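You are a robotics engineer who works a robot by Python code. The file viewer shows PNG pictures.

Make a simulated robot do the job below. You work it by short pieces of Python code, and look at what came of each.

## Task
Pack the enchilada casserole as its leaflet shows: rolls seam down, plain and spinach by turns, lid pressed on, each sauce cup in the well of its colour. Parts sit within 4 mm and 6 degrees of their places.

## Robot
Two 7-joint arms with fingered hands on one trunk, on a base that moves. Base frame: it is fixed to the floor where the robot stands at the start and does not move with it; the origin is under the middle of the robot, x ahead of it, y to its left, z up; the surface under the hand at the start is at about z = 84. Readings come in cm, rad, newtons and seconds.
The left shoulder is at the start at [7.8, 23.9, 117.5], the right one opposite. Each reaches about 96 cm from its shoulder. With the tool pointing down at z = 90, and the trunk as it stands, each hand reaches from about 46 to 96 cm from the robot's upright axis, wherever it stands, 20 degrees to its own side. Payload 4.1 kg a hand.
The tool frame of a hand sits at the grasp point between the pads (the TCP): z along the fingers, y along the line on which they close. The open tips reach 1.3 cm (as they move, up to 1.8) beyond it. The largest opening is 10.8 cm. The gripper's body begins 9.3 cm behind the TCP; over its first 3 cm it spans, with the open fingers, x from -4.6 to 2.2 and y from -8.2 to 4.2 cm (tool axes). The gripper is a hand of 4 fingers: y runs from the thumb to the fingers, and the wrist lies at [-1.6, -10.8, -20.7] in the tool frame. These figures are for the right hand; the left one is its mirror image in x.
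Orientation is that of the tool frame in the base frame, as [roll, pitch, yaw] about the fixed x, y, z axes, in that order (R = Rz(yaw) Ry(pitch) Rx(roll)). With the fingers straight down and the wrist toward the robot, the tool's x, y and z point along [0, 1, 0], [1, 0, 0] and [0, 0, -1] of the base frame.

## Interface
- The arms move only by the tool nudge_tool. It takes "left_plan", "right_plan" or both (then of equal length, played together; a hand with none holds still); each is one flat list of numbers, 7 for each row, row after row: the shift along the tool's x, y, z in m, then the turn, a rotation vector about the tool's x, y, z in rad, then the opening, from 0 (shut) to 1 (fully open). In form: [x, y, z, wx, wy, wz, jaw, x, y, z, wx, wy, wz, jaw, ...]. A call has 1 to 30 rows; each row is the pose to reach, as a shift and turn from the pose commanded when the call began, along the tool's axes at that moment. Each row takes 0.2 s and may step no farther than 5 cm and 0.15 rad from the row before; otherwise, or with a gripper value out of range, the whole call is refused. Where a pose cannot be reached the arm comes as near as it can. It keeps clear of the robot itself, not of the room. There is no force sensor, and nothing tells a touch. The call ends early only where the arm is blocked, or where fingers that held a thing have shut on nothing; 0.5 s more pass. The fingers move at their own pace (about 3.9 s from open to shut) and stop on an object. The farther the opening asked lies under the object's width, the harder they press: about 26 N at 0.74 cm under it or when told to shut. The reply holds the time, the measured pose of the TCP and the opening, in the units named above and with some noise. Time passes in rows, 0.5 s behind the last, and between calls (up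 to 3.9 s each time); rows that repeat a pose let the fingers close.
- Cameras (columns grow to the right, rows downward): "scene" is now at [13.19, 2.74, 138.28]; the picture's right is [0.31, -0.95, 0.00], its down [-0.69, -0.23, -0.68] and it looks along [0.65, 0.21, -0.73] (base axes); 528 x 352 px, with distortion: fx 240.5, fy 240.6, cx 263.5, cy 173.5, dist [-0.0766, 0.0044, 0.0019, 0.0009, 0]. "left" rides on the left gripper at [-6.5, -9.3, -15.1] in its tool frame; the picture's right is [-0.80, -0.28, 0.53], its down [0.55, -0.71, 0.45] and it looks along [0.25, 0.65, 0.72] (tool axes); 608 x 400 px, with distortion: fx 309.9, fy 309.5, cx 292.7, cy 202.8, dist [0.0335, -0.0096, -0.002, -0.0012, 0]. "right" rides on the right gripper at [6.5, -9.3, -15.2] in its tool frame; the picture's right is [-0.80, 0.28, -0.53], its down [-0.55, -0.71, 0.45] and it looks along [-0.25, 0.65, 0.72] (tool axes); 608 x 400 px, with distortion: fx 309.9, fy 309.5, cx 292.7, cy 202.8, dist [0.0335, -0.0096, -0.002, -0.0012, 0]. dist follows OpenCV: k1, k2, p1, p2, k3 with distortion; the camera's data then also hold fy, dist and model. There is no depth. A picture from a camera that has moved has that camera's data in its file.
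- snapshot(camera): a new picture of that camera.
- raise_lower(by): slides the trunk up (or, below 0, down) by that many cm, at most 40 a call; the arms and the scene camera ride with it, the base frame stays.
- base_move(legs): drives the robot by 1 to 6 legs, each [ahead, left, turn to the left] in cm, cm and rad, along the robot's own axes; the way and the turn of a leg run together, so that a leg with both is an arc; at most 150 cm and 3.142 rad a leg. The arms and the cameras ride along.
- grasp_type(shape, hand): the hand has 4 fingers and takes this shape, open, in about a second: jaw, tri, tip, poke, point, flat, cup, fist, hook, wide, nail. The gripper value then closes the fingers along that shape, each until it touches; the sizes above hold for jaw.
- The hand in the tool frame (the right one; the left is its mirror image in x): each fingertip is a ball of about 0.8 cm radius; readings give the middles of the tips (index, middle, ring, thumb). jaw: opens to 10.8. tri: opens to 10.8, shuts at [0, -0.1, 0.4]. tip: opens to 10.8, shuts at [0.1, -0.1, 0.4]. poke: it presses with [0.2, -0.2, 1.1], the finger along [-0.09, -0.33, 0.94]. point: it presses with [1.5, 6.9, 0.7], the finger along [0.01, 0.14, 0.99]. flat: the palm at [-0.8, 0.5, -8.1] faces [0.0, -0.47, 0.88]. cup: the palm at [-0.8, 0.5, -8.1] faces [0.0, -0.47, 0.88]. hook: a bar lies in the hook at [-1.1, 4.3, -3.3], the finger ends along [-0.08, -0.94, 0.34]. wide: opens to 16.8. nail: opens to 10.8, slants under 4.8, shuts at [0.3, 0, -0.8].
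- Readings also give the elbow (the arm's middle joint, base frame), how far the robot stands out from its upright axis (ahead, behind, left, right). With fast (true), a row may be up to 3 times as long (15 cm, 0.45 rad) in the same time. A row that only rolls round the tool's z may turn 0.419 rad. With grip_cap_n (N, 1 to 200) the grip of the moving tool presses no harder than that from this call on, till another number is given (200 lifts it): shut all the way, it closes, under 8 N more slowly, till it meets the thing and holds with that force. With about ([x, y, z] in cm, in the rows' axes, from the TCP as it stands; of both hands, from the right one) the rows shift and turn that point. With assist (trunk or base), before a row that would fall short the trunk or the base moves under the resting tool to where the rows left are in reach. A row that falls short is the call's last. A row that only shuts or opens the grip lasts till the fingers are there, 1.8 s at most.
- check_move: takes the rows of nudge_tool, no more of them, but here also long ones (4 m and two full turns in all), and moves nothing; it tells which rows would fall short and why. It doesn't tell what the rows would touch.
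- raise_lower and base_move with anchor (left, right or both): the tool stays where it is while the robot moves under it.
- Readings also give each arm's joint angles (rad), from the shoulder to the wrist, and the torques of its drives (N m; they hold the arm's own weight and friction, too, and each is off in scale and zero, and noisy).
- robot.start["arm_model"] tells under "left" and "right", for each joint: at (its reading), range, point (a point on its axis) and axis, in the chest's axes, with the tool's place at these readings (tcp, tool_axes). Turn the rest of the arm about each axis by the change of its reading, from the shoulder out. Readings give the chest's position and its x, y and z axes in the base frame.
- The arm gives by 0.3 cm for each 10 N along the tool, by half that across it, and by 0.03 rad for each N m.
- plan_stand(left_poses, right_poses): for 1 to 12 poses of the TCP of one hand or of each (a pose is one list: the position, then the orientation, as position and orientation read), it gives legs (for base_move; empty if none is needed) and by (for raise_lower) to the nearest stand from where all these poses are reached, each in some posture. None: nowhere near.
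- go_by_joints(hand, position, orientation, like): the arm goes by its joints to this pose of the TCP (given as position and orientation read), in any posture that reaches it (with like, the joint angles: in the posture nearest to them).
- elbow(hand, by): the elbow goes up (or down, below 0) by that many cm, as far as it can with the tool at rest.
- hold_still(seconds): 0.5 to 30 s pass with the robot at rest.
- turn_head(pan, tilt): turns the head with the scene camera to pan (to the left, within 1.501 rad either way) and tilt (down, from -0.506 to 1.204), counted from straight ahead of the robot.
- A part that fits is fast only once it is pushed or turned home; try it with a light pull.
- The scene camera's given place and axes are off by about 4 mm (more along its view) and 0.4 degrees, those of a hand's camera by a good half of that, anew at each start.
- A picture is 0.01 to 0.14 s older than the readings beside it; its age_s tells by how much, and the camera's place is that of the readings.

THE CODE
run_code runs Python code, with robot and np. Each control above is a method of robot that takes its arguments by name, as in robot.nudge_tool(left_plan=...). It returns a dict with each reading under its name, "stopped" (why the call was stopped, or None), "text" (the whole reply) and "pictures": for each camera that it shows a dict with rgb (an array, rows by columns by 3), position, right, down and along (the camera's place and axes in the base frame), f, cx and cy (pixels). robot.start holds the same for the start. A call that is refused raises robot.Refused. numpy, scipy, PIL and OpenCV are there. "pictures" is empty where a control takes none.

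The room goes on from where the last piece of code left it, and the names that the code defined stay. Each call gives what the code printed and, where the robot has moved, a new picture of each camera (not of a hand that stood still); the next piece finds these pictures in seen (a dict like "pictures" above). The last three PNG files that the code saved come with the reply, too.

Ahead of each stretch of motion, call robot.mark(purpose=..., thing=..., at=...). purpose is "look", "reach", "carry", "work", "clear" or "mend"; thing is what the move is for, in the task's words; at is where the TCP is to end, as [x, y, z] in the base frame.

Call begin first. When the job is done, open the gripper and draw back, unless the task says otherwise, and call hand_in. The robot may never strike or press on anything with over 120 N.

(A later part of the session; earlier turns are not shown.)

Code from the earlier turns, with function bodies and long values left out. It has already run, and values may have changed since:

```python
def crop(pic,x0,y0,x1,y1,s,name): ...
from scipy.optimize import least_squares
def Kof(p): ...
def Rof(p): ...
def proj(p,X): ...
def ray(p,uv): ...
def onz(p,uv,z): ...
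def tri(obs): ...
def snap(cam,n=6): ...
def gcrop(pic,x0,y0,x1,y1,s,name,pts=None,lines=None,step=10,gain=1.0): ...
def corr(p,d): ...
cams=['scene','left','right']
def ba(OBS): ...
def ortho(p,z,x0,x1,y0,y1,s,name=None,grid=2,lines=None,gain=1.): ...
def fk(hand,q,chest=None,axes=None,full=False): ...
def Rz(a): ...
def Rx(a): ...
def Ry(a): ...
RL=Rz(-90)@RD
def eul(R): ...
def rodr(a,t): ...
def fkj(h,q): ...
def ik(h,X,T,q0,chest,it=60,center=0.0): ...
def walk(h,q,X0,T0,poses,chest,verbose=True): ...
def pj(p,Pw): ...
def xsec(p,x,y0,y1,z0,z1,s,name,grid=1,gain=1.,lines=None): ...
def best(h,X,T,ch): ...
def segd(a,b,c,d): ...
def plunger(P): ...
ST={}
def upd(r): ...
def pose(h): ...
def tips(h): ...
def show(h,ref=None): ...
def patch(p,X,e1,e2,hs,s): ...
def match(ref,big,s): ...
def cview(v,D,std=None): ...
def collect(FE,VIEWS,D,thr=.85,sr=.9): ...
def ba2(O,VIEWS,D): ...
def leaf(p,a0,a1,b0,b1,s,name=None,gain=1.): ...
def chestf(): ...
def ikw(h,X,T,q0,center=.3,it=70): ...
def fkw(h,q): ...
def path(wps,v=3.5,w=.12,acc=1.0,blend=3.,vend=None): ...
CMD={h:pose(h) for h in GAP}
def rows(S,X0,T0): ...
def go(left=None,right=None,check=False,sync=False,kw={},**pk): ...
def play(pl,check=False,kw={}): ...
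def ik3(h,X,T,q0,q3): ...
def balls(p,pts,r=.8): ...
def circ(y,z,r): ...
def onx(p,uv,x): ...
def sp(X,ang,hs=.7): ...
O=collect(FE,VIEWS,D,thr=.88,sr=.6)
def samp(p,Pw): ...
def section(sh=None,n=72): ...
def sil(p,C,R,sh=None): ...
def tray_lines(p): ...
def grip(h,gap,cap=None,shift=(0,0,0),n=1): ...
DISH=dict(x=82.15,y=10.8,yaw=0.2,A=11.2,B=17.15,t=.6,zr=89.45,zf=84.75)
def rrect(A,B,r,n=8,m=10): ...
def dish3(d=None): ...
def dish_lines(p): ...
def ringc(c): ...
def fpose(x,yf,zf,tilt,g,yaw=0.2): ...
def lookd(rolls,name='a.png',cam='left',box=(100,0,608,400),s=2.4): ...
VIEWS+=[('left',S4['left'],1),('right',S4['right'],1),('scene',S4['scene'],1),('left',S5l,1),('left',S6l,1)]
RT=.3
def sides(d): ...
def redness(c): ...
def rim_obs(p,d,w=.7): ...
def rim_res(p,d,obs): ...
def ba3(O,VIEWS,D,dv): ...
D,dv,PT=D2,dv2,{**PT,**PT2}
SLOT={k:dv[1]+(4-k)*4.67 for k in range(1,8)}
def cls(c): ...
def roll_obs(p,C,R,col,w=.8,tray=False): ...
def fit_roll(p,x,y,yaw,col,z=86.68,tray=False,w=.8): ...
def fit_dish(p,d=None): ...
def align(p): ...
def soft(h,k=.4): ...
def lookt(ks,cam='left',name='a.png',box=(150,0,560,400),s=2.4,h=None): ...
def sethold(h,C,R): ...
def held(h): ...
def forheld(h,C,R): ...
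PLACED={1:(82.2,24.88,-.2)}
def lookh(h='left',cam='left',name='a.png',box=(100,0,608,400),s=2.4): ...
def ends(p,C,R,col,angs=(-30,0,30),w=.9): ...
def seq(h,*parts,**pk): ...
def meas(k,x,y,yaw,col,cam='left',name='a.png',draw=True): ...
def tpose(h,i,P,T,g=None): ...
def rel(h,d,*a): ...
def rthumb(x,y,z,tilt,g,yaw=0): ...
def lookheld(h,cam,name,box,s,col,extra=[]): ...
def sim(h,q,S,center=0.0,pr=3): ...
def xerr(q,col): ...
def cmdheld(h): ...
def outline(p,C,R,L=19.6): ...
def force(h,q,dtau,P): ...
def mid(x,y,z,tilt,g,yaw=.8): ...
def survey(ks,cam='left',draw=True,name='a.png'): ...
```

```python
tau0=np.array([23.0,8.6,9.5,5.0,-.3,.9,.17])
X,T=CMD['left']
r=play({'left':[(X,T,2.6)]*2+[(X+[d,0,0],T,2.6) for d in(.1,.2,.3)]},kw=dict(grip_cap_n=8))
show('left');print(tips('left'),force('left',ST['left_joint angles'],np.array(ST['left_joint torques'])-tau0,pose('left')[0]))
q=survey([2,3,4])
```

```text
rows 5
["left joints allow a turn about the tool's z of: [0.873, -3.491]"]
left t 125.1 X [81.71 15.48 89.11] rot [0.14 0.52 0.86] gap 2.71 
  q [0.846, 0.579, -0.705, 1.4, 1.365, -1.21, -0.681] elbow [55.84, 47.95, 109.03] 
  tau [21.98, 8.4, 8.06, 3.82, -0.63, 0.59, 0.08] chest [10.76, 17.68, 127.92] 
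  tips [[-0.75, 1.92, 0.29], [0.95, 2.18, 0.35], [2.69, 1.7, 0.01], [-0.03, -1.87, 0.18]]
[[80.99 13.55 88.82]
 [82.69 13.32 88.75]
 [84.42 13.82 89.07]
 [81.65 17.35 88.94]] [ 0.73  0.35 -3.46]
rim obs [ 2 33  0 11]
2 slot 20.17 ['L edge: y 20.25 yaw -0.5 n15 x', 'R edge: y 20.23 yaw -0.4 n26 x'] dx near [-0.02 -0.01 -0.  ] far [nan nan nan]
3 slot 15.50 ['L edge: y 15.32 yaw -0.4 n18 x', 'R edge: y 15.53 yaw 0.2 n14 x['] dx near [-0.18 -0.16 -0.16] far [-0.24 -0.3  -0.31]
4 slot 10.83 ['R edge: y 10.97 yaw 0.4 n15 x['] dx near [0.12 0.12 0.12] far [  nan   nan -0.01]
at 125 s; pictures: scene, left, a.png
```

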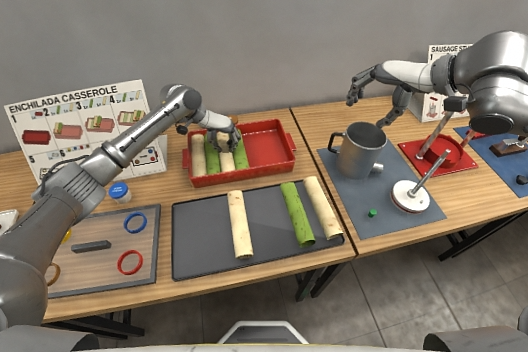

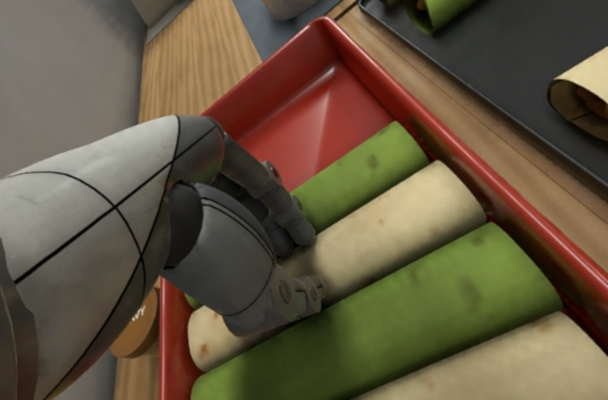

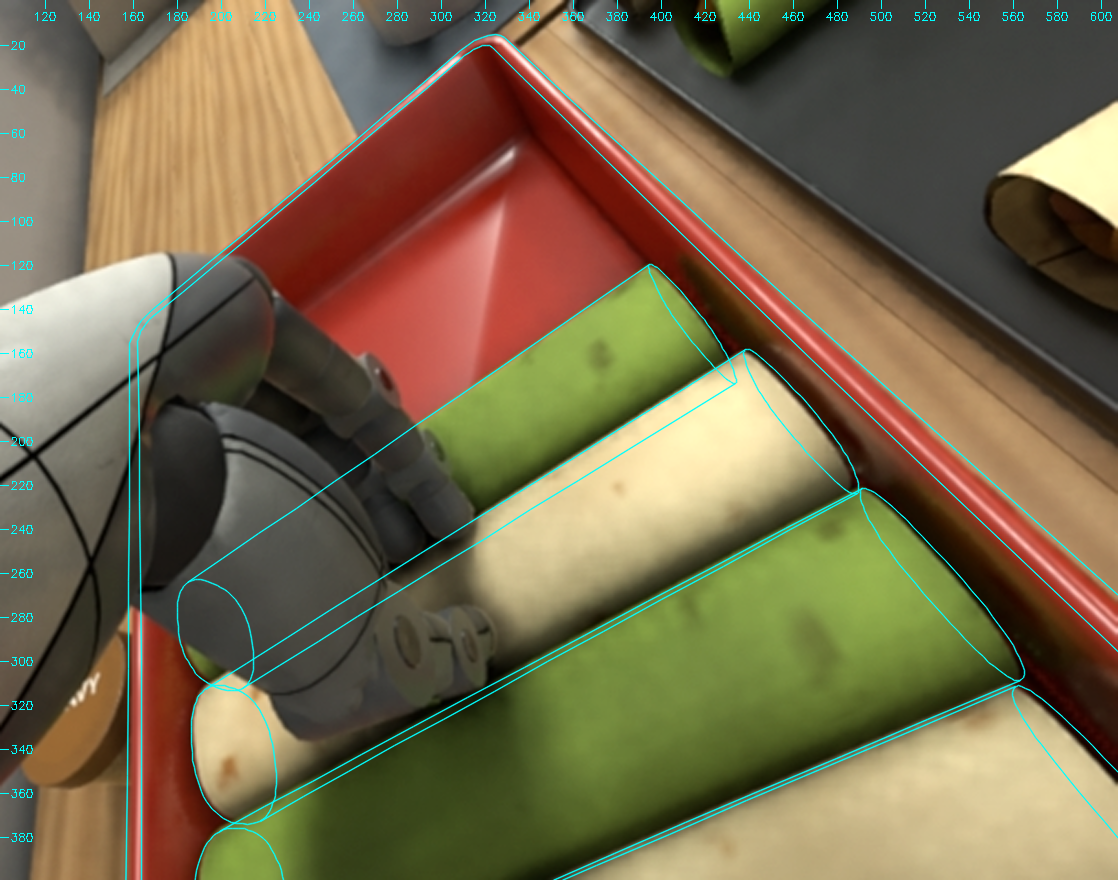

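```python
X,T=CMD['left']
r=play({'left':[(X+[0,0,-.2],T,2.6),(X+[0,0,-.38],T,2.6)]+[(X+[d,0,-.38],T,2.6) for d in(.1,.2,.3)]})
show('left');print(tips('left'),force('left',ST['left_joint angles'],np.array(ST['left_joint torques'])-tau0,pose('left')[0]))
q=survey([2,3,4],draw=False)
```

```text
rows 5
["left joints allow a turn about the tool's z of: [0.873, -3.491]"]
left t 126.6 X [82.08 15.53 89.09] rot [-0.15  0.23  0.86] gap 2.87 
  q [0.852, 0.574, -0.705, 1.379, 1.368, -1.204, -0.7] elbow [56.09, 47.51, 109.34] 
  tau [18.32, 8.93, 6.38, 1.37, -1.27, 0.46, -0.1] chest [10.67, 17.75, 127.95] 
  tips [[-0.75, 1.92, 0.29], [0.95, 2.18, 0.35], [2.69, 1.7, 0.01], [0.13, -1.79, 0.21]]
[[81.36 13.6  88.81]
 [83.06 13.36 88.74]
 [84.8  13.87 89.07]
 [82.18 17.32 88.87]] [  3.51   0.51 -10.61]
rim obs [ 5 36  0 12]
2 slot 20.17 ['L edge: y 20.25 yaw -0.4 n15 x', 'R edge: y 20.24 yaw -0.4 n26 x'] dx near [-0.03 -0.03 -0.02] far [-0.08   nan   nan]
3 slot 15.50 ['L edge: y 15.32 yaw -0.4 n17 x', 'R edge: y 15.54 yaw 0.1 n15 x['] dx near [-0.13 -0.12 -0.12] far [-0.17 -0.22 -0.23]
4 slot 10.83 ['R edge: y 10.97 yaw 0.2 n16 x['] dx near [0.12 0.11 0.11] far [nan nan nan]
at 127 s; pictures: scene
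```

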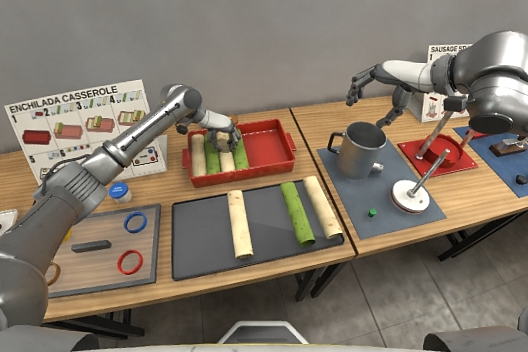

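```python
PLACED[3]=(81.93,15.53,.1);PLACED[2]=(82.02,20.24,-.4);PLACED[4]=(82.2,10.97,.2)
def lthumb(x,y,z,tilt=-4,g=10.8):
    T=Rz(.5)@Rx(tilt)@RL
    return np.array([x,y,z])-T@np.array([0.65,-6.11,0.24]),T,g
robot.mark(purpose='work',thing='first plain roll',at=list(map(float,lthumb(81.9,26.45,88.7)[0])))
r=go(left=[rel('left',(-.15,0,1.6),.5,.8),lthumb(82.7,26.4,90.5)],acc=.6)
soft('left');show('left');print(tips('left'))
tau0=np.array(ST['left_joint torques'])
q=survey([1,2,3,4]);q=survey([1,2,3,4],'right',name='b.png')
```

```text
rows 19
["left joints allow a turn about the tool's z of: [1.396, -3.84]"]
left t 130.9 X [82.11 20.38 91.21] rot [-3.76  0.26  0.7 ] gap 10.22 
  q [0.796, 0.675, -0.618, 1.456, 1.464, -1.232, -0.759] elbow [54.8, 52.07, 109.63] 
  tau [22.55, 9.05, 9.18, 4.3, -0.09, 0.64, 0.15] chest [10.93, 17.75, 127.91] 
  tips [[-0.85, 5.72, 0.51], [0.99, 5.63, 0.51], [2.79, 5.8, 0.04], [0.68, -5.78, 0.29]]
[[81.33 14.63 91.08]
 [83.17 14.74 91.07]
 [84.97 14.62 91.54]
 [82.72 26.14 90.54]]
rim obs [ 6 37  0 13]
1 slot 24.84 ['R edge: y 24.82 yaw -1.1 n27 x'] dx near [0.38 0.39 0.41] far [0.41  nan  nan]
2 slot 20.17 ['L edge: y 19.83 yaw -1.3 n23 x', 'R edge: y 20.26 yaw -1.2 n21 x'] dx near [ 0.01 -0.02 -0.02] far [  nan -0.11 -0.09]
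3 slot 15.50 ['R edge: y 15.56 yaw -0.7 n25 x'] dx near [-0.15 -0.16 -0.17] far [nan nan nan]
4 slot 10.83 ['R edge: y 11.00 yaw -0.6 n8 x['] dx near [ nan 0.03 0.03] far [nan nan nan]
rim obs [26  0 10  0]
1 slot 24.84 ['L edge: y 25.06 yaw 1.2 n28 x['] dx near [ 0.02  0.02 -0.02] far [-0.17  0.09   nan]
2 slot 20.17 ['L edge: y 20.32 yaw -2.4 n8 x['] dx near [nan nan nan] far [nan nan nan]
3 slot 15.50 ['L edge: y 15.68 yaw 0.6 n16 x['] dx near [-0.02 -0.15 -0.01] far [-0.39 -0.25 -0.19]
4 slot 10.83 ['L edge: y 11.24 yaw 0.5 n7 x[-'] dx near [  nan -0.09   nan] far [nan nan nan]
at 131 s; pictures: scene, left, a.png, b.png
```

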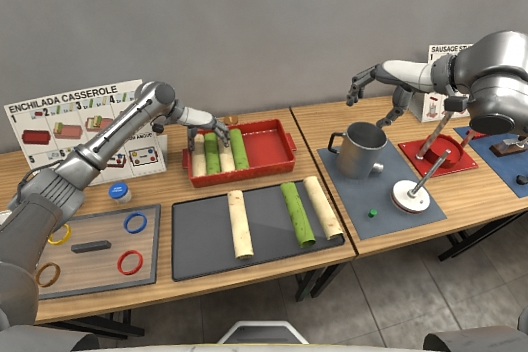

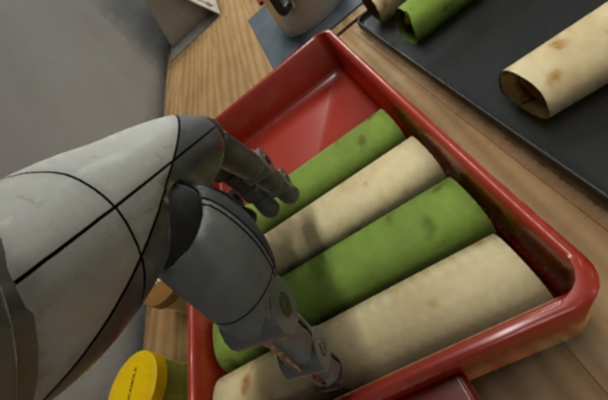

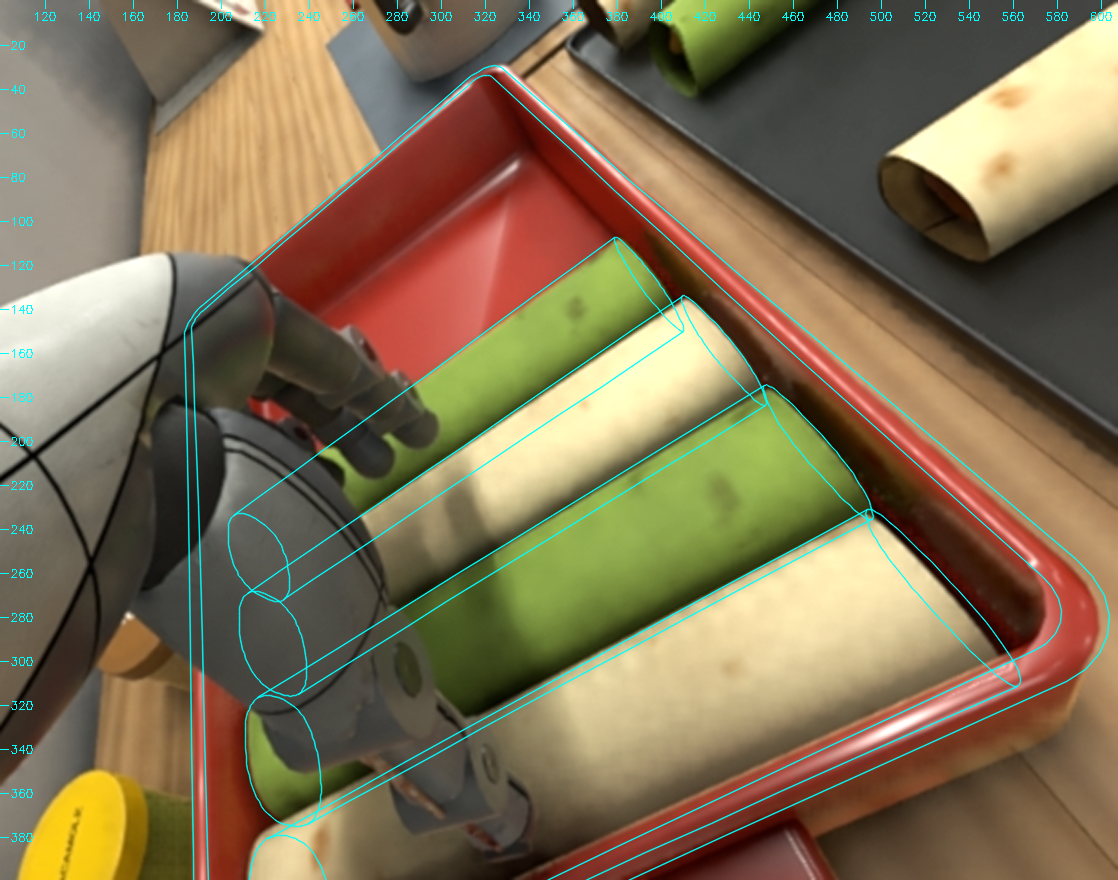

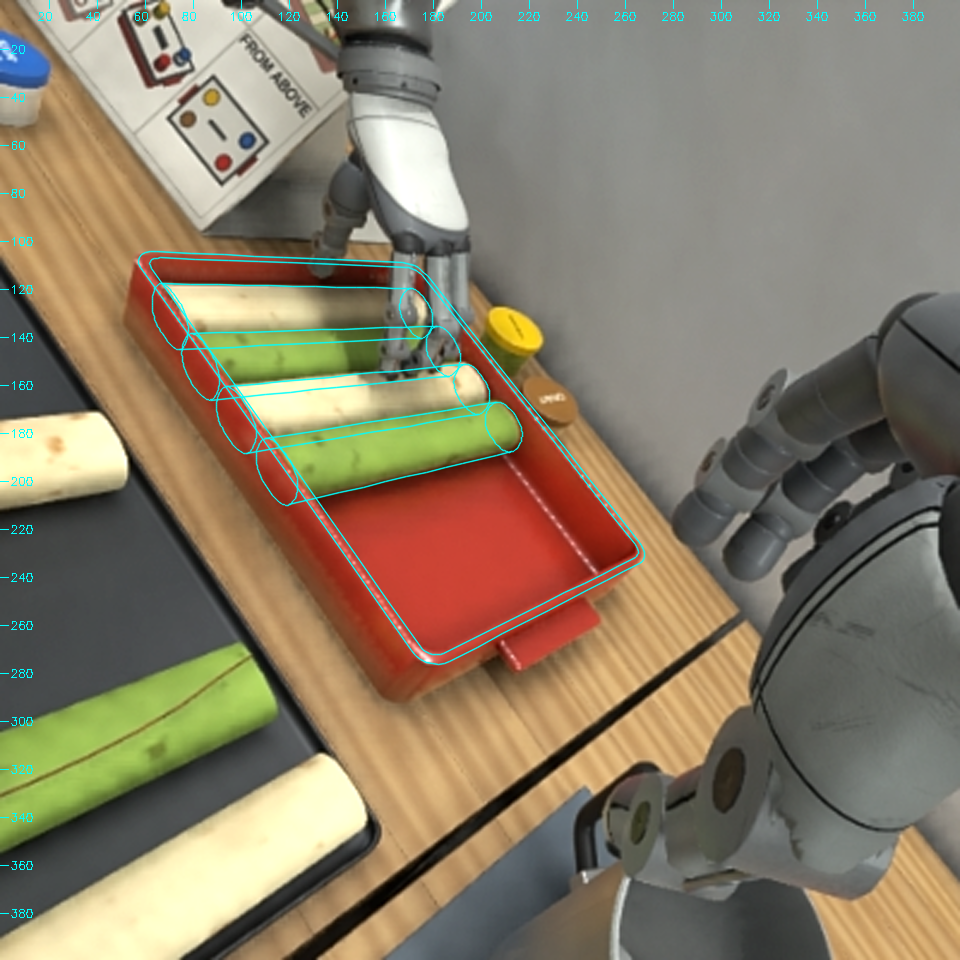

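```python
def local_rim(q,y,k=1):
    ob=[o for o in rim_obs(q,dv) if o[0]==k];o,n,t,h=sides(dv)[k]
    if len(ob)<3: return np.nan
    dr=ray(q,np.array([uv for _,uv in ob]));m=np.cross(dr,t);m/=np.linalg.norm(m,axis=1)[:,None];m*=np.sign(m@n)[:,None]
    e=((m@(q['position']-o))-RT)/m[:,0];ys=onz(q,np.array([uv for _,uv in ob]),o[2])[:,1]
    s=np.abs(ys-y)<2.6
    return round(float(np.median(e[s])),2) if s.sum()>1 else np.nan
q=survey([],draw=False);print([(local_rim(q,PLACED[k][1]),local_rim(q,PLACED[k][1],0)) for k in(1,2,3,4)])
r=go(left=[lthumb(82.6,26.45,88.62)+(.05,.6),lthumb(81.8,26.4,88.6)+(.1,.2)],acc=.4)
show('left');print(tips('left'),force('left',ST['left_joint angles'],np.array(ST['left_joint torques'])-tau0,tips('left')[3]))
q=survey([1,2,3,4]);print([(local_rim(q,PLACED[k][1]),local_rim(q,PLACED[k][1],0)) for k in(1,2,3,4)])
```

```text
rim obs [ 6 37  0 13]
[(nan, nan), (0.03, -0.02), (-0.04, nan), (-0.13, nan)]
rows 8
["left joints allow a turn about the tool's z of: [2.269, -4.014]"]
left t 133.0 X [81.78 20.19 90.58] rot [-1.24 -0.97 -0.64] gap 10.79 
  q [0.798, 0.67, -0.644, 1.468, 1.424, -1.236, -0.756] elbow [54.63, 51.62, 109.77] 
  tau [4.2, 7.8, -0.83, -0.73, 1.26, -1.88, 0.93] chest [10.64, 17.62, 127.86] 
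  tips [[-0.91, 6.19, 0.44], [1.01, 6.1, 0.52], [2.81, 6.17, 0.03], [0.82, -6.5, 0.05]]
[[80.81 14.   90.26]
 [82.73 14.07 90.21]
 [84.52 13.99 90.73]
 [82.67 26.68 90.4 ]] [ -8.55   4.52 -24.29]
rim obs [ 6 41  0 13]
1 slot 24.84 ['R edge: y 24.81 yaw -1.0 n28 x'] dx near [0.37 0.39 0.4 ] far [nan nan nan]
2 slot 20.17 ['L edge: y 19.88 yaw -1.1 n27 x', 'R edge: y 20.25 yaw -1.1 n21 x'] dx near [-0.01 -0.03 -0.03] far [-0.04 -0.09 -0.09]
3 slot 15.50 ['R edge: y 15.53 yaw -0.6 n24 x'] dx near [-0.15 -0.17 -0.17] far [nan nan nan]
4 slot 10.83 [] dx near [ nan 0.03 0.03] far [nan nan nan]
[(0.07, nan), (0.04, 0.0), (-0.06, 0.01), (-0.12, nan)]
at 133 s; pictures: scene, left, a.png
```

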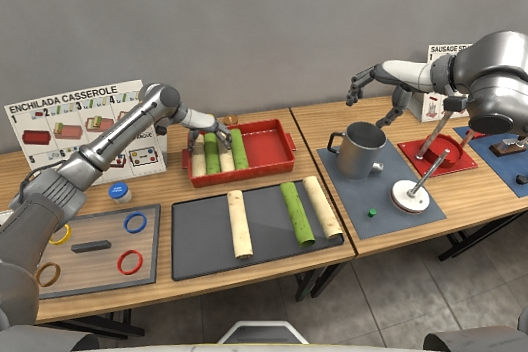

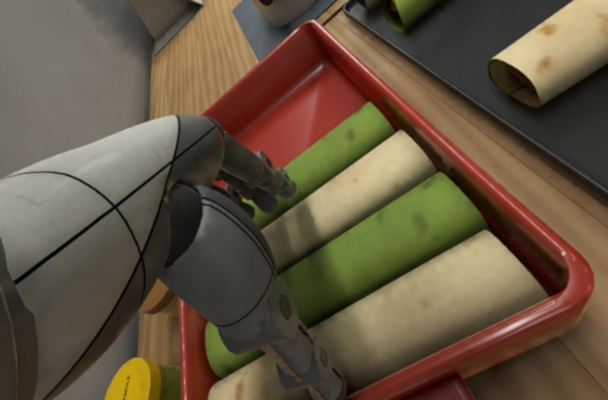

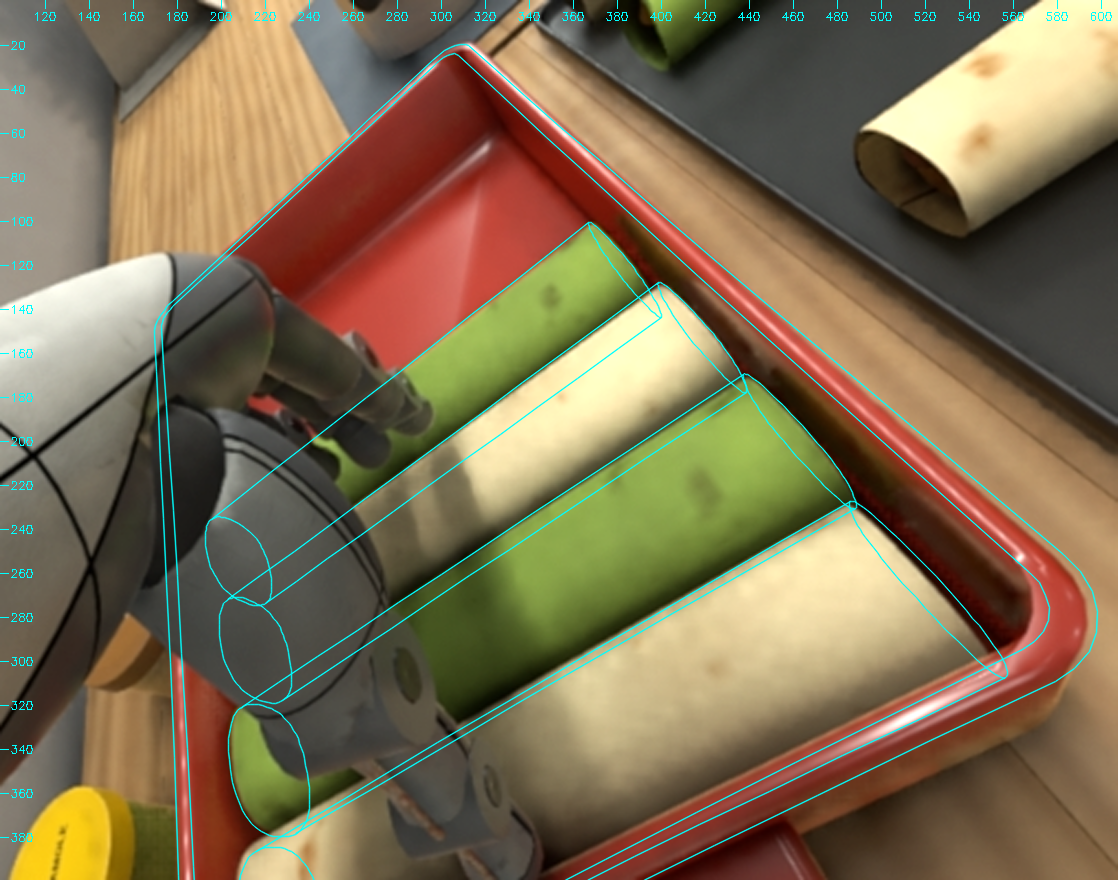

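```python
robot.mark(purpose='mend',thing='first plain roll',at=list(map(float,lthumb(82.6,25.9,90.8)[0])))
r=go(left=[lthumb(82.6,26.35,90.4)+(.3,.8),lthumb(82.6,25.9,90.8)],acc=.5)
show('left');print(tips('left'))
tau0=np.array(ST['left_joint torques'])
Sx={c:snap(c,6) for c in cams}
for c in cams: print(c,fit_dish(corr(Sx[c],D[c])))
q=corr(Sx['left'],D['left'])
gcrop(q,150,0,608,400,2.6,'a.png',lines=dish_lines(q)[:2]+balls(q,tips('left')),pts=[uv for _,uv in rim_obs(q,dv)],step=20,gain=1.3)
q=corr(Sx['scene'],D['scene'])
gcrop(q,150,85,310,200,7,'b.png',lines=dish_lines(q)[:1]+balls(q,tips('left')[3:]),step=20,gain=1.2)
```

```text
rows 6
["left joints allow a turn about the tool's z of: [1.396, -3.84]"]
left t 134.5 X [82.06 19.87 91.53] rot [-3.87  0.15  0.64] gap 10.43 
  q [0.798, 0.668, -0.616, 1.463, 1.459, -1.23, -0.749] elbow [54.8, 51.51, 109.47] 
  tau [22.28, 9.35, 9.13, 4.97, -0.15, 0.78, 0.18] chest [10.85, 17.66, 127.89] 
  tips [[-0.91, 6.19, 0.44], [1.01, 6.1, 0.52], [2.81, 6.17, 0.03], [0.7, -6.1, 0.18]]
[[81.22 13.65 91.51]
 [83.14 13.76 91.42]
 [84.94 13.74 91.91]
 [82.69 25.95 90.94]]
scene (array([82.02, 10.86, -0.03]), array([24,  0,  3, 13]))
left (array([82.08, 10.77,  0.2 ]), array([ 4, 30,  0, 13]))
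right (array([82.35, 11.06, -0.44]), array([24,  0, 11,  0]))
at 135 s; pictures: scene, left, a.png, b.png
```

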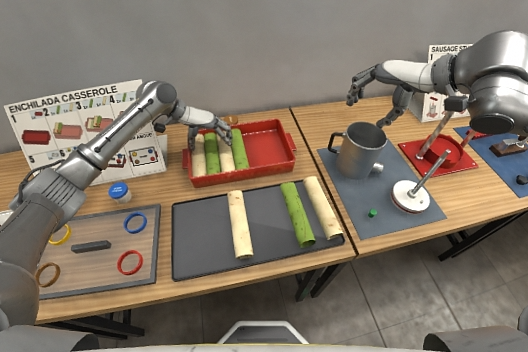

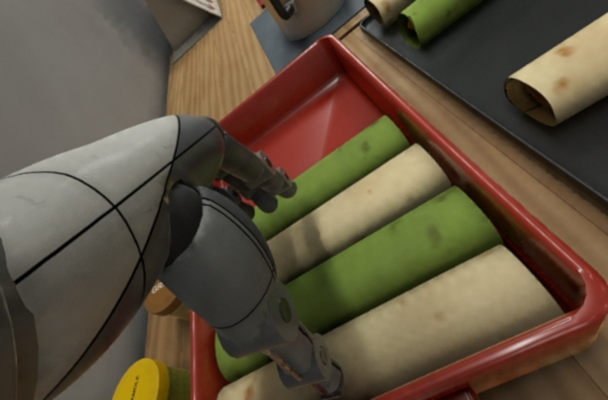

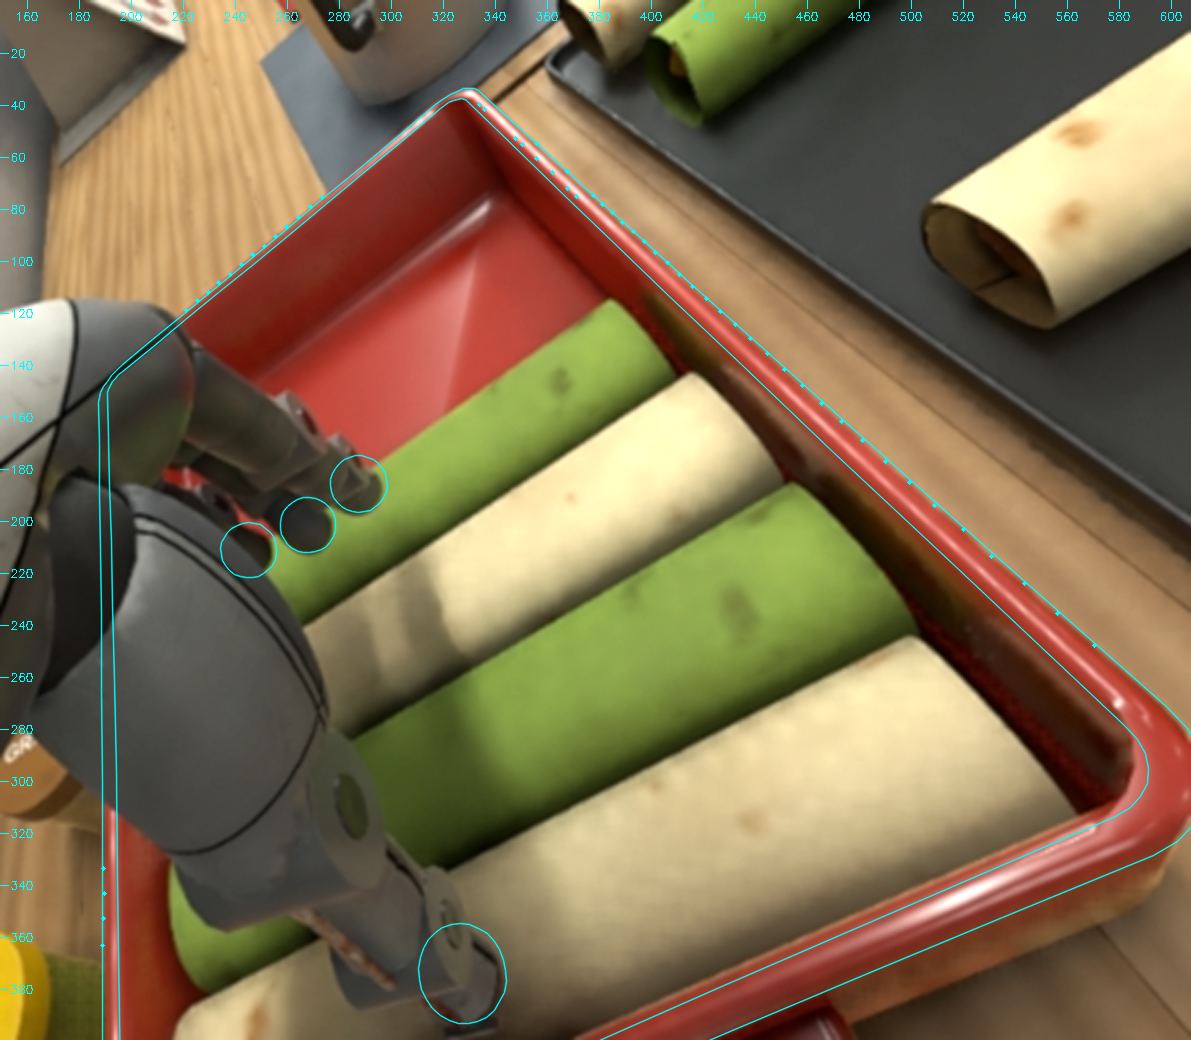

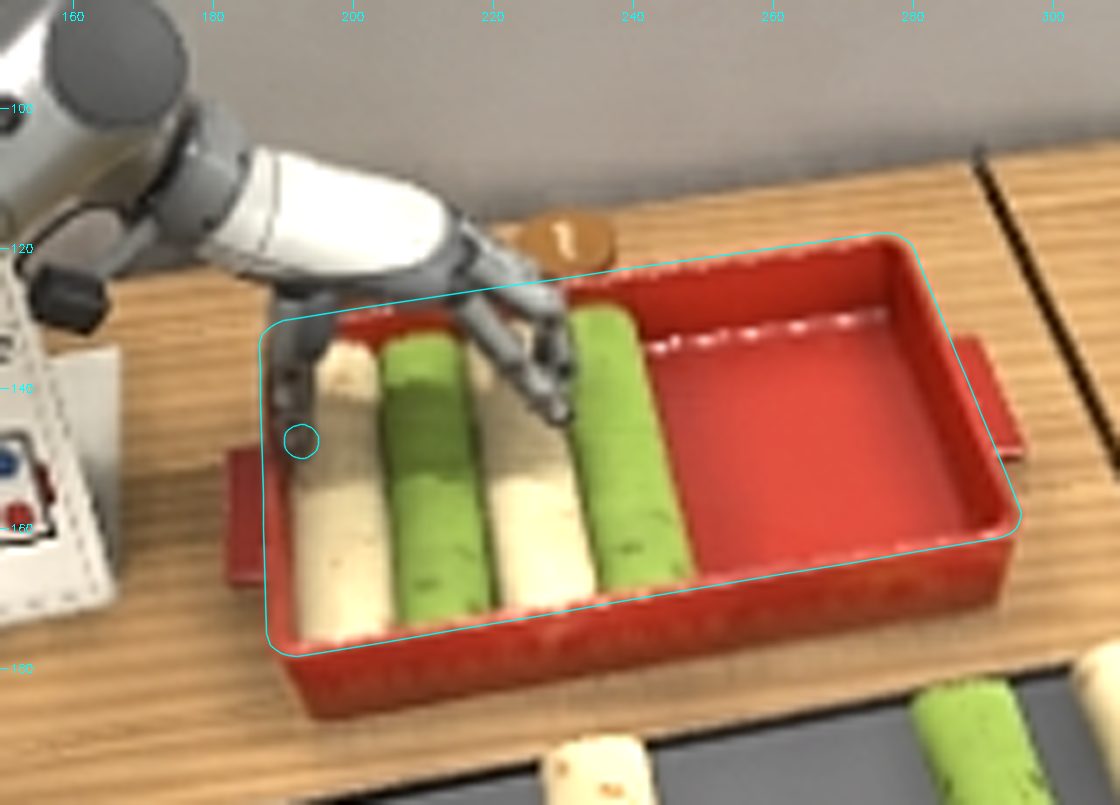

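```python
def rim_obs(p,d,w=.7):
    out=[]
    for k,(o,n,t,h) in enumerate(sides(d)):
        v=o-p['position'];m=np.cross(v,t);m/=np.linalg.norm(m);m*=np.sign(m@n)
        if m[2]<0: continue
        ss=np.arange(-h,h,.7);us=np.linspace(-w,w,41)*max(1,np.linalg.norm(v)/45)
        Pw=o+RT*m+ss[:,None,None]*t+us[None,:,None]*m
        c,ok=samp(p,Pw);cand=[]
        for i in range(len(ss)):
            if not ok[i].all(): continue
            a=c[i,2:8].mean(0);b=c[i,-8:].mean(0)
            if not(a[0]>2*a[1] and a[0]>45 and 1.15<b[0]/b[1]<1.5 and 1.2<b[1]/b[2]<1.9 and b[0]>60): continue
            f=c[i,:,0]-2*c[i,:,1]+c[i,:,2]      # blind to white highlights, near zero on wood
            f=np.convolve(f,[.25,.5,.25],'same');lo=f[-8:-1].mean()
            js=np.where(f[:-1]>lo+40)[0]
            if not len(js): continue
            j=js.max();hi=np.median(f[max(1,j-8):j+1]);th=(hi+lo)/2
            j=np.where(f[:-1]>th)[0].max()
            if j>=len(us)-3 or j<8: continue
            if c[i,max(0,j-8):j+10,2].max()>b[2]+35: continue
            u=us[j]+(us[1]-us[0])*(f[j]-th)/(f[j]-f[j+1]);cand.append((ss[i],u))
        if len(cand)<3: continue
        cand=np.array(cand);s=least_squares(lambda k_:np.r_[k_[0]+k_[1]*cand[:,0]-cand[:,1],k_[1]*.5],[np.median(cand[:,1]),0],loss='cauchy',f_scale=.04)
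        for (si,u),e in zip(cand,s.fun):
            if abs(e)<.1*max(1,np.linalg.norm(v)/45): out.append((k,proj(p,o+(RT+u)*m+si*t)[0]))
    return out
VIEWS+=[(c,Sx[c],1) for c in cams]
D2,dv2,PT2=ba3(O,VIEWS,D,dv)
print({c:(D2[c][:3],np.degrees(D2[c][3:])) for c in D2})
print({n:PT2[n] for n in('yel','brn','blue','s2','s5','s3m','mhLn','mleaf')})
```

```text
[54, 12, 36, 63, 53, 55, 59, 32, 0, 30, 50, 27, 30, 39, 24, 31, 35, 37, 35]
{0: 0.11, 1: 0.07, 2: 0.03, 3: 0.08, 4: 0.07, 5: 0.04, 6: 0.06, 7: 0.1, 8: None, 9: 0.1, 10: 0.06, 11: 0.04, 12: 0.16, 13: 0.17, 14: 0.08, 15: 0.06, 16: 0.05, 17: 0.05, 18: 0.07}
dish [82.07 10.83  0.24 11.21 17.3  89.79] [0.05 0.05 0.09 0.04 0.03 0.13]
[[ 0.01 -0.01  0.02 -0.04 -0.07  0.03]
 [-0.    0.02  0.02  0.15  0.02  0.03]
 [ 0.01  0.    0.    0.05 -0.05  0.02]
 [-0.   -0.01 -0.03 -0.07  0.1  -0.02]
 [ 0.    0.01 -0.   -0.   -0.02 -0.03]
 [ 0.    0.   -0.    0.   -0.01 -0.01]
 [ 0.01 -0.    0.   -0.01 -0.02 -0.01]
 [-0.01  0.01  0.01  0.08  0.02 -0.05]
 [ 0.   -0.01 -0.   -0.07 -0.03 -0.04]
 [-0.01  0.01  0.01  0.08  0.02 -0.04]
 [-0.   -0.    0.01 -0.02 -0.01  0.  ]
 [ 0.01 -0.   -0.    0.   -0.04  0.  ]
 [ 0.01 -0.02 -0.   -0.11 -0.05  0.02]
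 [-0.    0.   -0.    0.01  0.05  0.04]
 [-0.03  0.01  0.01 -0.02  0.11 -0.01]
 [ 0.   -0.02 -0.02 -0.1   0.04  0.02]
 [ 0.    0.    0.    0.01 -0.01  0.  ]
 [ 0.   -0.   -0.   -0.02 -0.02 -0.01]
 [-0.    0.01  0.    0.09 -0.    0.05]]
{'scene': (array([0.35, 0.27, 0.38]), array([-0.12, -0.15, -0.1 ])), 'left': (array([-0.2 ,  0.2 , -0.13]), array([-0.03,  0.1 ,  0.06])), 'right': (array([ 0.12, -0.33,  0.31]), array([ 0.09,  0.05, -0.06]))}
{'yel': array([100.55,  20.9 ,  88.48]), 'brn': array([97.69, 11.85, 88.49]), 'blue': array([72.2 , 50.49, 88.43]), 's2': array([48.4 , 22.9 , 88.06]), 's5': array([48.27,  4.91, 88.01]), 's3m': array([54.06, 17.24, 88.12]), 'mhLn': array([77.6 , 30.3 , 87.44]), 'mleaf': array([80.95, 36.6 , 83.87])}
at 135 s; pictures: none, as the robot has not moved
```

```python
D,dv,PT=D2,dv2,{**PT,**PT2}
DISH.update(x=dv[0],y=dv[1],yaw=dv[2],A=dv[3],B=dv[4],zr=dv[5]-.3)
q=survey([1,2,3,4],draw=False);print([(local_rim(q,PLACED[k][1]),local_rim(q,PLACED[k][1],0)) for k in(1,2,3,4)])
robot.mark(purpose='work',thing='first plain roll',at=list(map(float,lthumb(81.9,25.95,88.9)[0])))
r=go(left=[lthumb(82.6,25.9,89.05)+(.05,.5)],acc=.4)
show('left');print(tips('left'),force('left',ST['left_joint angles'],np.array(ST['left_joint torques'])-tau0,tips('left')[3]))
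q=survey([1,2],draw=True)
```

```text
rim obs [ 0 24  0 13]
1 slot 24.84 ['R edge: y 24.91 yaw -0.2 n27 x'] dx near [0.28 0.29 0.28] far [nan nan nan]
2 slot 20.17 ['L edge: y 19.99 yaw -0.2 n27 x', 'R edge: y 20.33 yaw -0.3 n23 x'] dx near [-0.04 -0.06 -0.07] far [  nan -0.12 -0.08]
3 slot 15.50 ['R edge: y 15.60 yaw 0.3 n25 x['] dx near [-0.11 -0.13 -0.14] far [nan nan nan]
4 slot 10.83 ['R edge: y 11.03 yaw 0.4 n7 x[-'] dx near [ nan 0.13 0.12] far [nan nan nan]
[(-0.01, nan), (0.0, nan), (-0.0, nan), (-0.0, nan)]
rows 5
["left joints allow a turn about the tool's z of: [1.222, -3.84]"]
left t 135.8 X [82.   19.88 89.8 ] rot [-3.87  0.09  0.63] gap 10.43 
  q [0.785, 0.653, -0.623, 1.435, 1.45, -1.213, -0.777] elbow [54.32, 51.03, 109.02] 
  tau [21.12, 9.19, 8.43, 4.39, -0.23, 0.64, 0.15] chest [10.83, 17.66, 127.9] 
  tips [[-0.91, 6.19, 0.44], [1.01, 6.1, 0.52], [2.81, 6.17, 0.03], [0.7, -6.1, 0.18]]
[[81.16 13.66 89.78]
 [83.08 13.77 89.69]
 [84.88 13.75 90.18]
 [82.63 25.96 89.21]] [ 0.11  0.33 -2.11]
rim obs [ 4 21  0 14]
1 slot 24.84 ['R edge: y 24.93 yaw -0.2 n27 x'] dx near [0.3 0.3 0.3] far [nan nan nan]
2 slot 20.17 ['L edge: y 19.94 yaw -0.2 n26 x', 'R edge: y 20.33 yaw -0.3 n21 x'] dx near [-0.03 -0.04 -0.06] far [-0.2  -0.08 -0.01]
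at 136 s; pictures: scene, left, a.png
```

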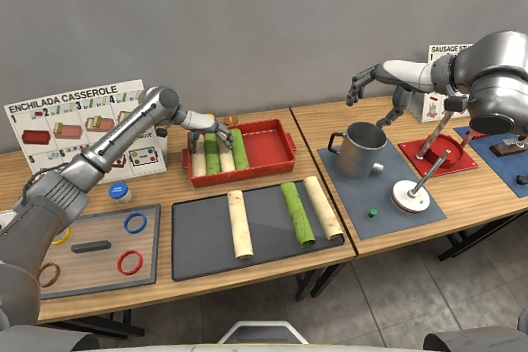

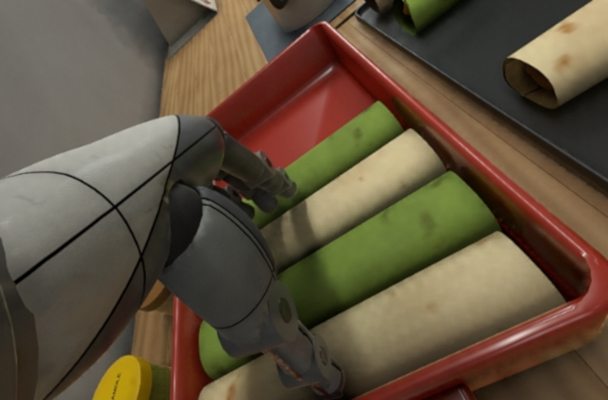

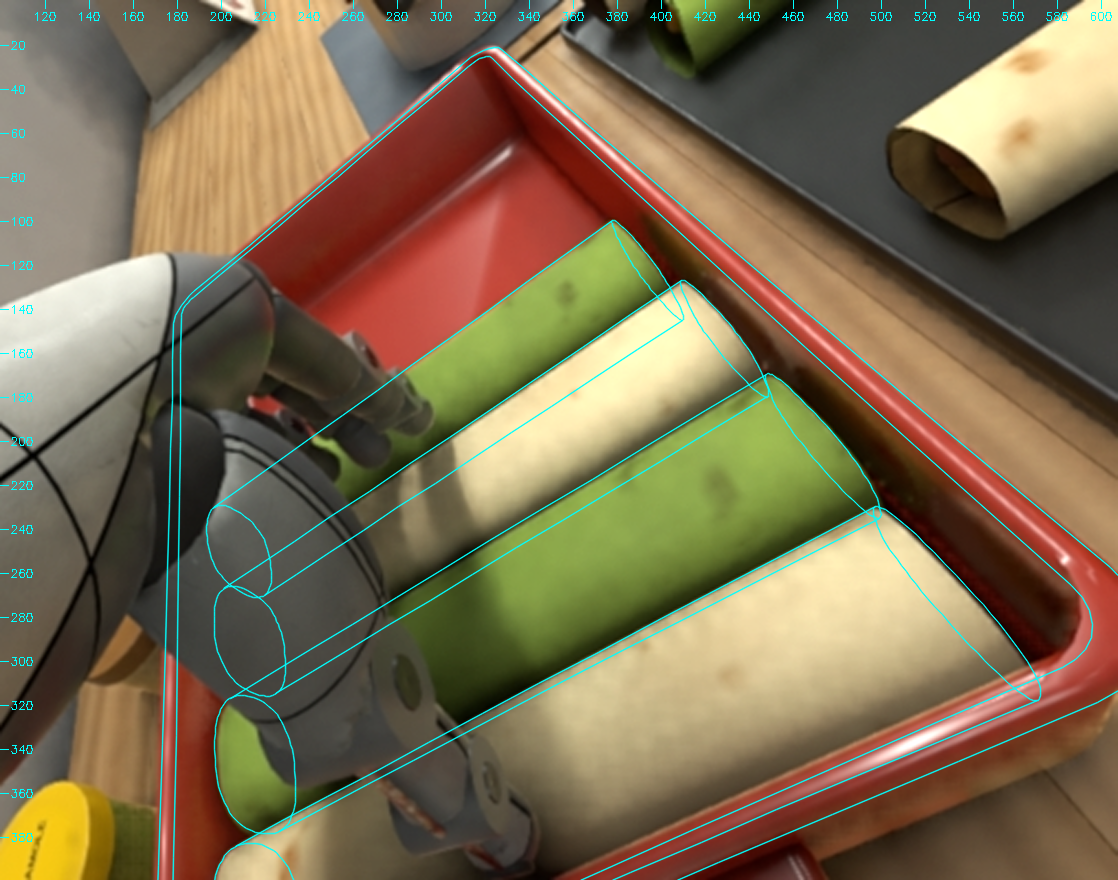

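```python
r=go(left=[rel('left',(0,.05,-.35),.05,.3),rel('left',(-.9,.05,-.42),.1,.2)],acc=.4)
print(tips('left'),force('left',ST['left_joint angles'],np.array(ST['left_joint torques'])-tau0,tips('left')[3]))
q=survey([1,2,3,4],draw=False);print(fit_dish(corr(snap('scene',3),D['scene'])))
```

```text
rows 6
["left joints allow a turn about the tool's z of: [2.269, -4.014]"]
[[80.6  13.83 89.42]
 [82.52 13.92 89.34]
 [84.32 13.89 89.84]
 [82.25 26.31 89.03]] [-2.57 -1.67 -4.49]
rim obs [ 4 17  0 13]
1 slot 24.84 ['R edge: y 24.80 yaw -0.0 n25 x'] dx near [0.21 0.22 0.22] far [nan nan nan]
2 slot 20.17 ['L edge: y 19.77 yaw 0.0 n14 x[', 'R edge: y 20.22 yaw -0.1 n19 x'] dx near [-0.05 -0.07 -0.08] far [-0.11 -0.11 -0.06]
3 slot 15.50 ['R edge: y 15.55 yaw 0.4 n20 x['] dx near [-0.12 -0.12 -0.13] far [nan nan nan]
4 slot 10.83 ['R edge: y 10.93 yaw 0.1 n6 x[-'] dx near [ nan 0.14 0.13] far [nan nan nan]
(array([82.09, 10.84,  0.15]), array([26,  0,  0, 12]))
at 137 s; pictures: scene, left
```

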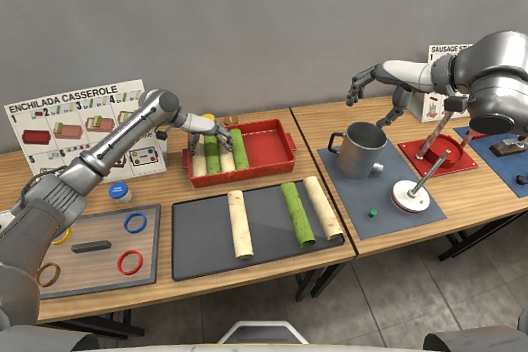

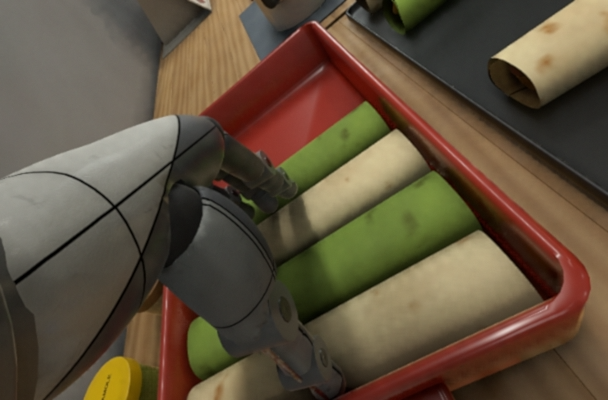

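```python
r=go(left=[rel('left',(-.55,0,-.05),.1,.18)],acc=.4)
print(tips('left'),force('left',ST['left_joint angles'],np.array(ST['left_joint torques'])-tau0,tips('left')[3]))
q=survey([1,2,3,4],draw=False);print(fit_dish(corr(snap('scene',3),D['scene'])))
```

```text
rows 4
["left joints allow a turn about the tool's z of: [2.443, -4.014]"]
[[79.87 13.78 89.44]
 [81.79 13.88 89.36]
 [83.59 13.85 89.86]
 [81.4  25.98 89.03]] [-2.83 -2.35 -5.16]
rim obs [ 6 21  0 13]
1 slot 24.84 ['R edge: y 24.71 yaw 0.3 n23 x['] dx near [0.11 0.11 0.12] far [nan nan nan]
2 slot 20.17 ['R edge: y 20.13 yaw 0.2 n19 x['] dx near [-0.09 -0.1  -0.11] far [  nan -0.15 -0.12]
3 slot 15.50 ['R edge: y 15.53 yaw 0.3 n18 x['] dx near [-0.13 -0.14 -0.14] far [nan nan nan]
4 slot 10.83 ['R edge: y 10.92 yaw 0.1 n7 x[-'] dx near [ nan 0.12 0.12] far [nan nan nan]
(array([82.09, 10.83,  0.24]), array([26,  0,  0, 12]))
at 138 s; pictures: scene, left
```

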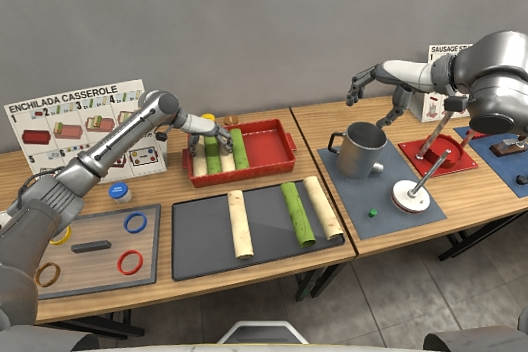

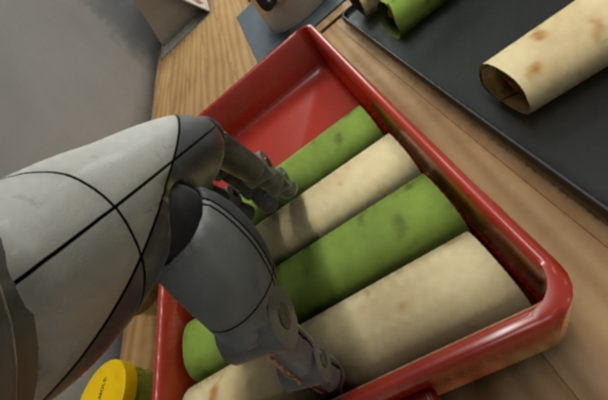

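```python
PLACED[1]=(82.12,24.74,.2);PLACED[2]=(81.93,20.15,.2);PLACED[3]=(81.91,15.54,.3);PLACED[4]=(82.19,10.94,.1)
G7=mid(54.9,-9.8,86.25,-2,5.3,3.2)
robot.mark(purpose='reach',thing='third plain roll',at=list(map(float,G7[0])))
W=[rel('left',(.3,-.2,3.5),1.2,1.2),mid(76,18,95,-2,8.6,1)+(5,),mid(54.9,-9.8,91.2,-2,5.3,3.2)]
print(sim('left',ST['left_joint angles'],path([CMD['left']+(10.8,)]+W+[G7]),0,0))
r=go(left=W)
soft('left');show('left');print(tips('left'))
q=lookt([6,7]);print(ends(q,(55.25,-9.55,86.3),Rz(2.2),1))
```

```text
(array([ 0.71,  0.16, -1.08,  1.78,  0.65, -1.17,  0.13]), np.float64(39.7), np.float64(99.9))
rows 20
["left joints allow a turn about the tool's z of: [1.396, -1.222]"]
left t 142.9 X [54.46 -9.85 91.69] rot [-1.81  0.07  3.04] gap 5.31 
  q [0.805, 0.204, -1.075, 1.874, 0.712, -1.236, 0.216] elbow [51.84, 34.85, 102.55] 
  tau [16.93, -1.02, 8.31, 5.77, -0.95, 0.86, 0.18] chest [10.83, 17.49, 127.99] 
  tips [[-0.81, 3.47, 0.47], [0.99, 3.42, 0.44], [2.72, 3.46, -0.08], [0.25, -3.56, 0.25]]
[[ 53.83 -13.37  91.33]
 [ 55.63 -13.22  91.36]
 [ 57.36 -13.16  91.87]
 [ 54.52  -6.29  91.33]]
6 ['R edge: y -1.93 yaw 0.2 n22 x[-8.5,2] mad 0.00']
7 ['L edge: y -9.68 yaw 1.7 n18 x[-8.5,8] mad 0.01']
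[array([-9.99, -9.97, -9.95]), array([9.25, 9.91, 9.84])]
at 143 s; pictures: scene, left, a.png
```

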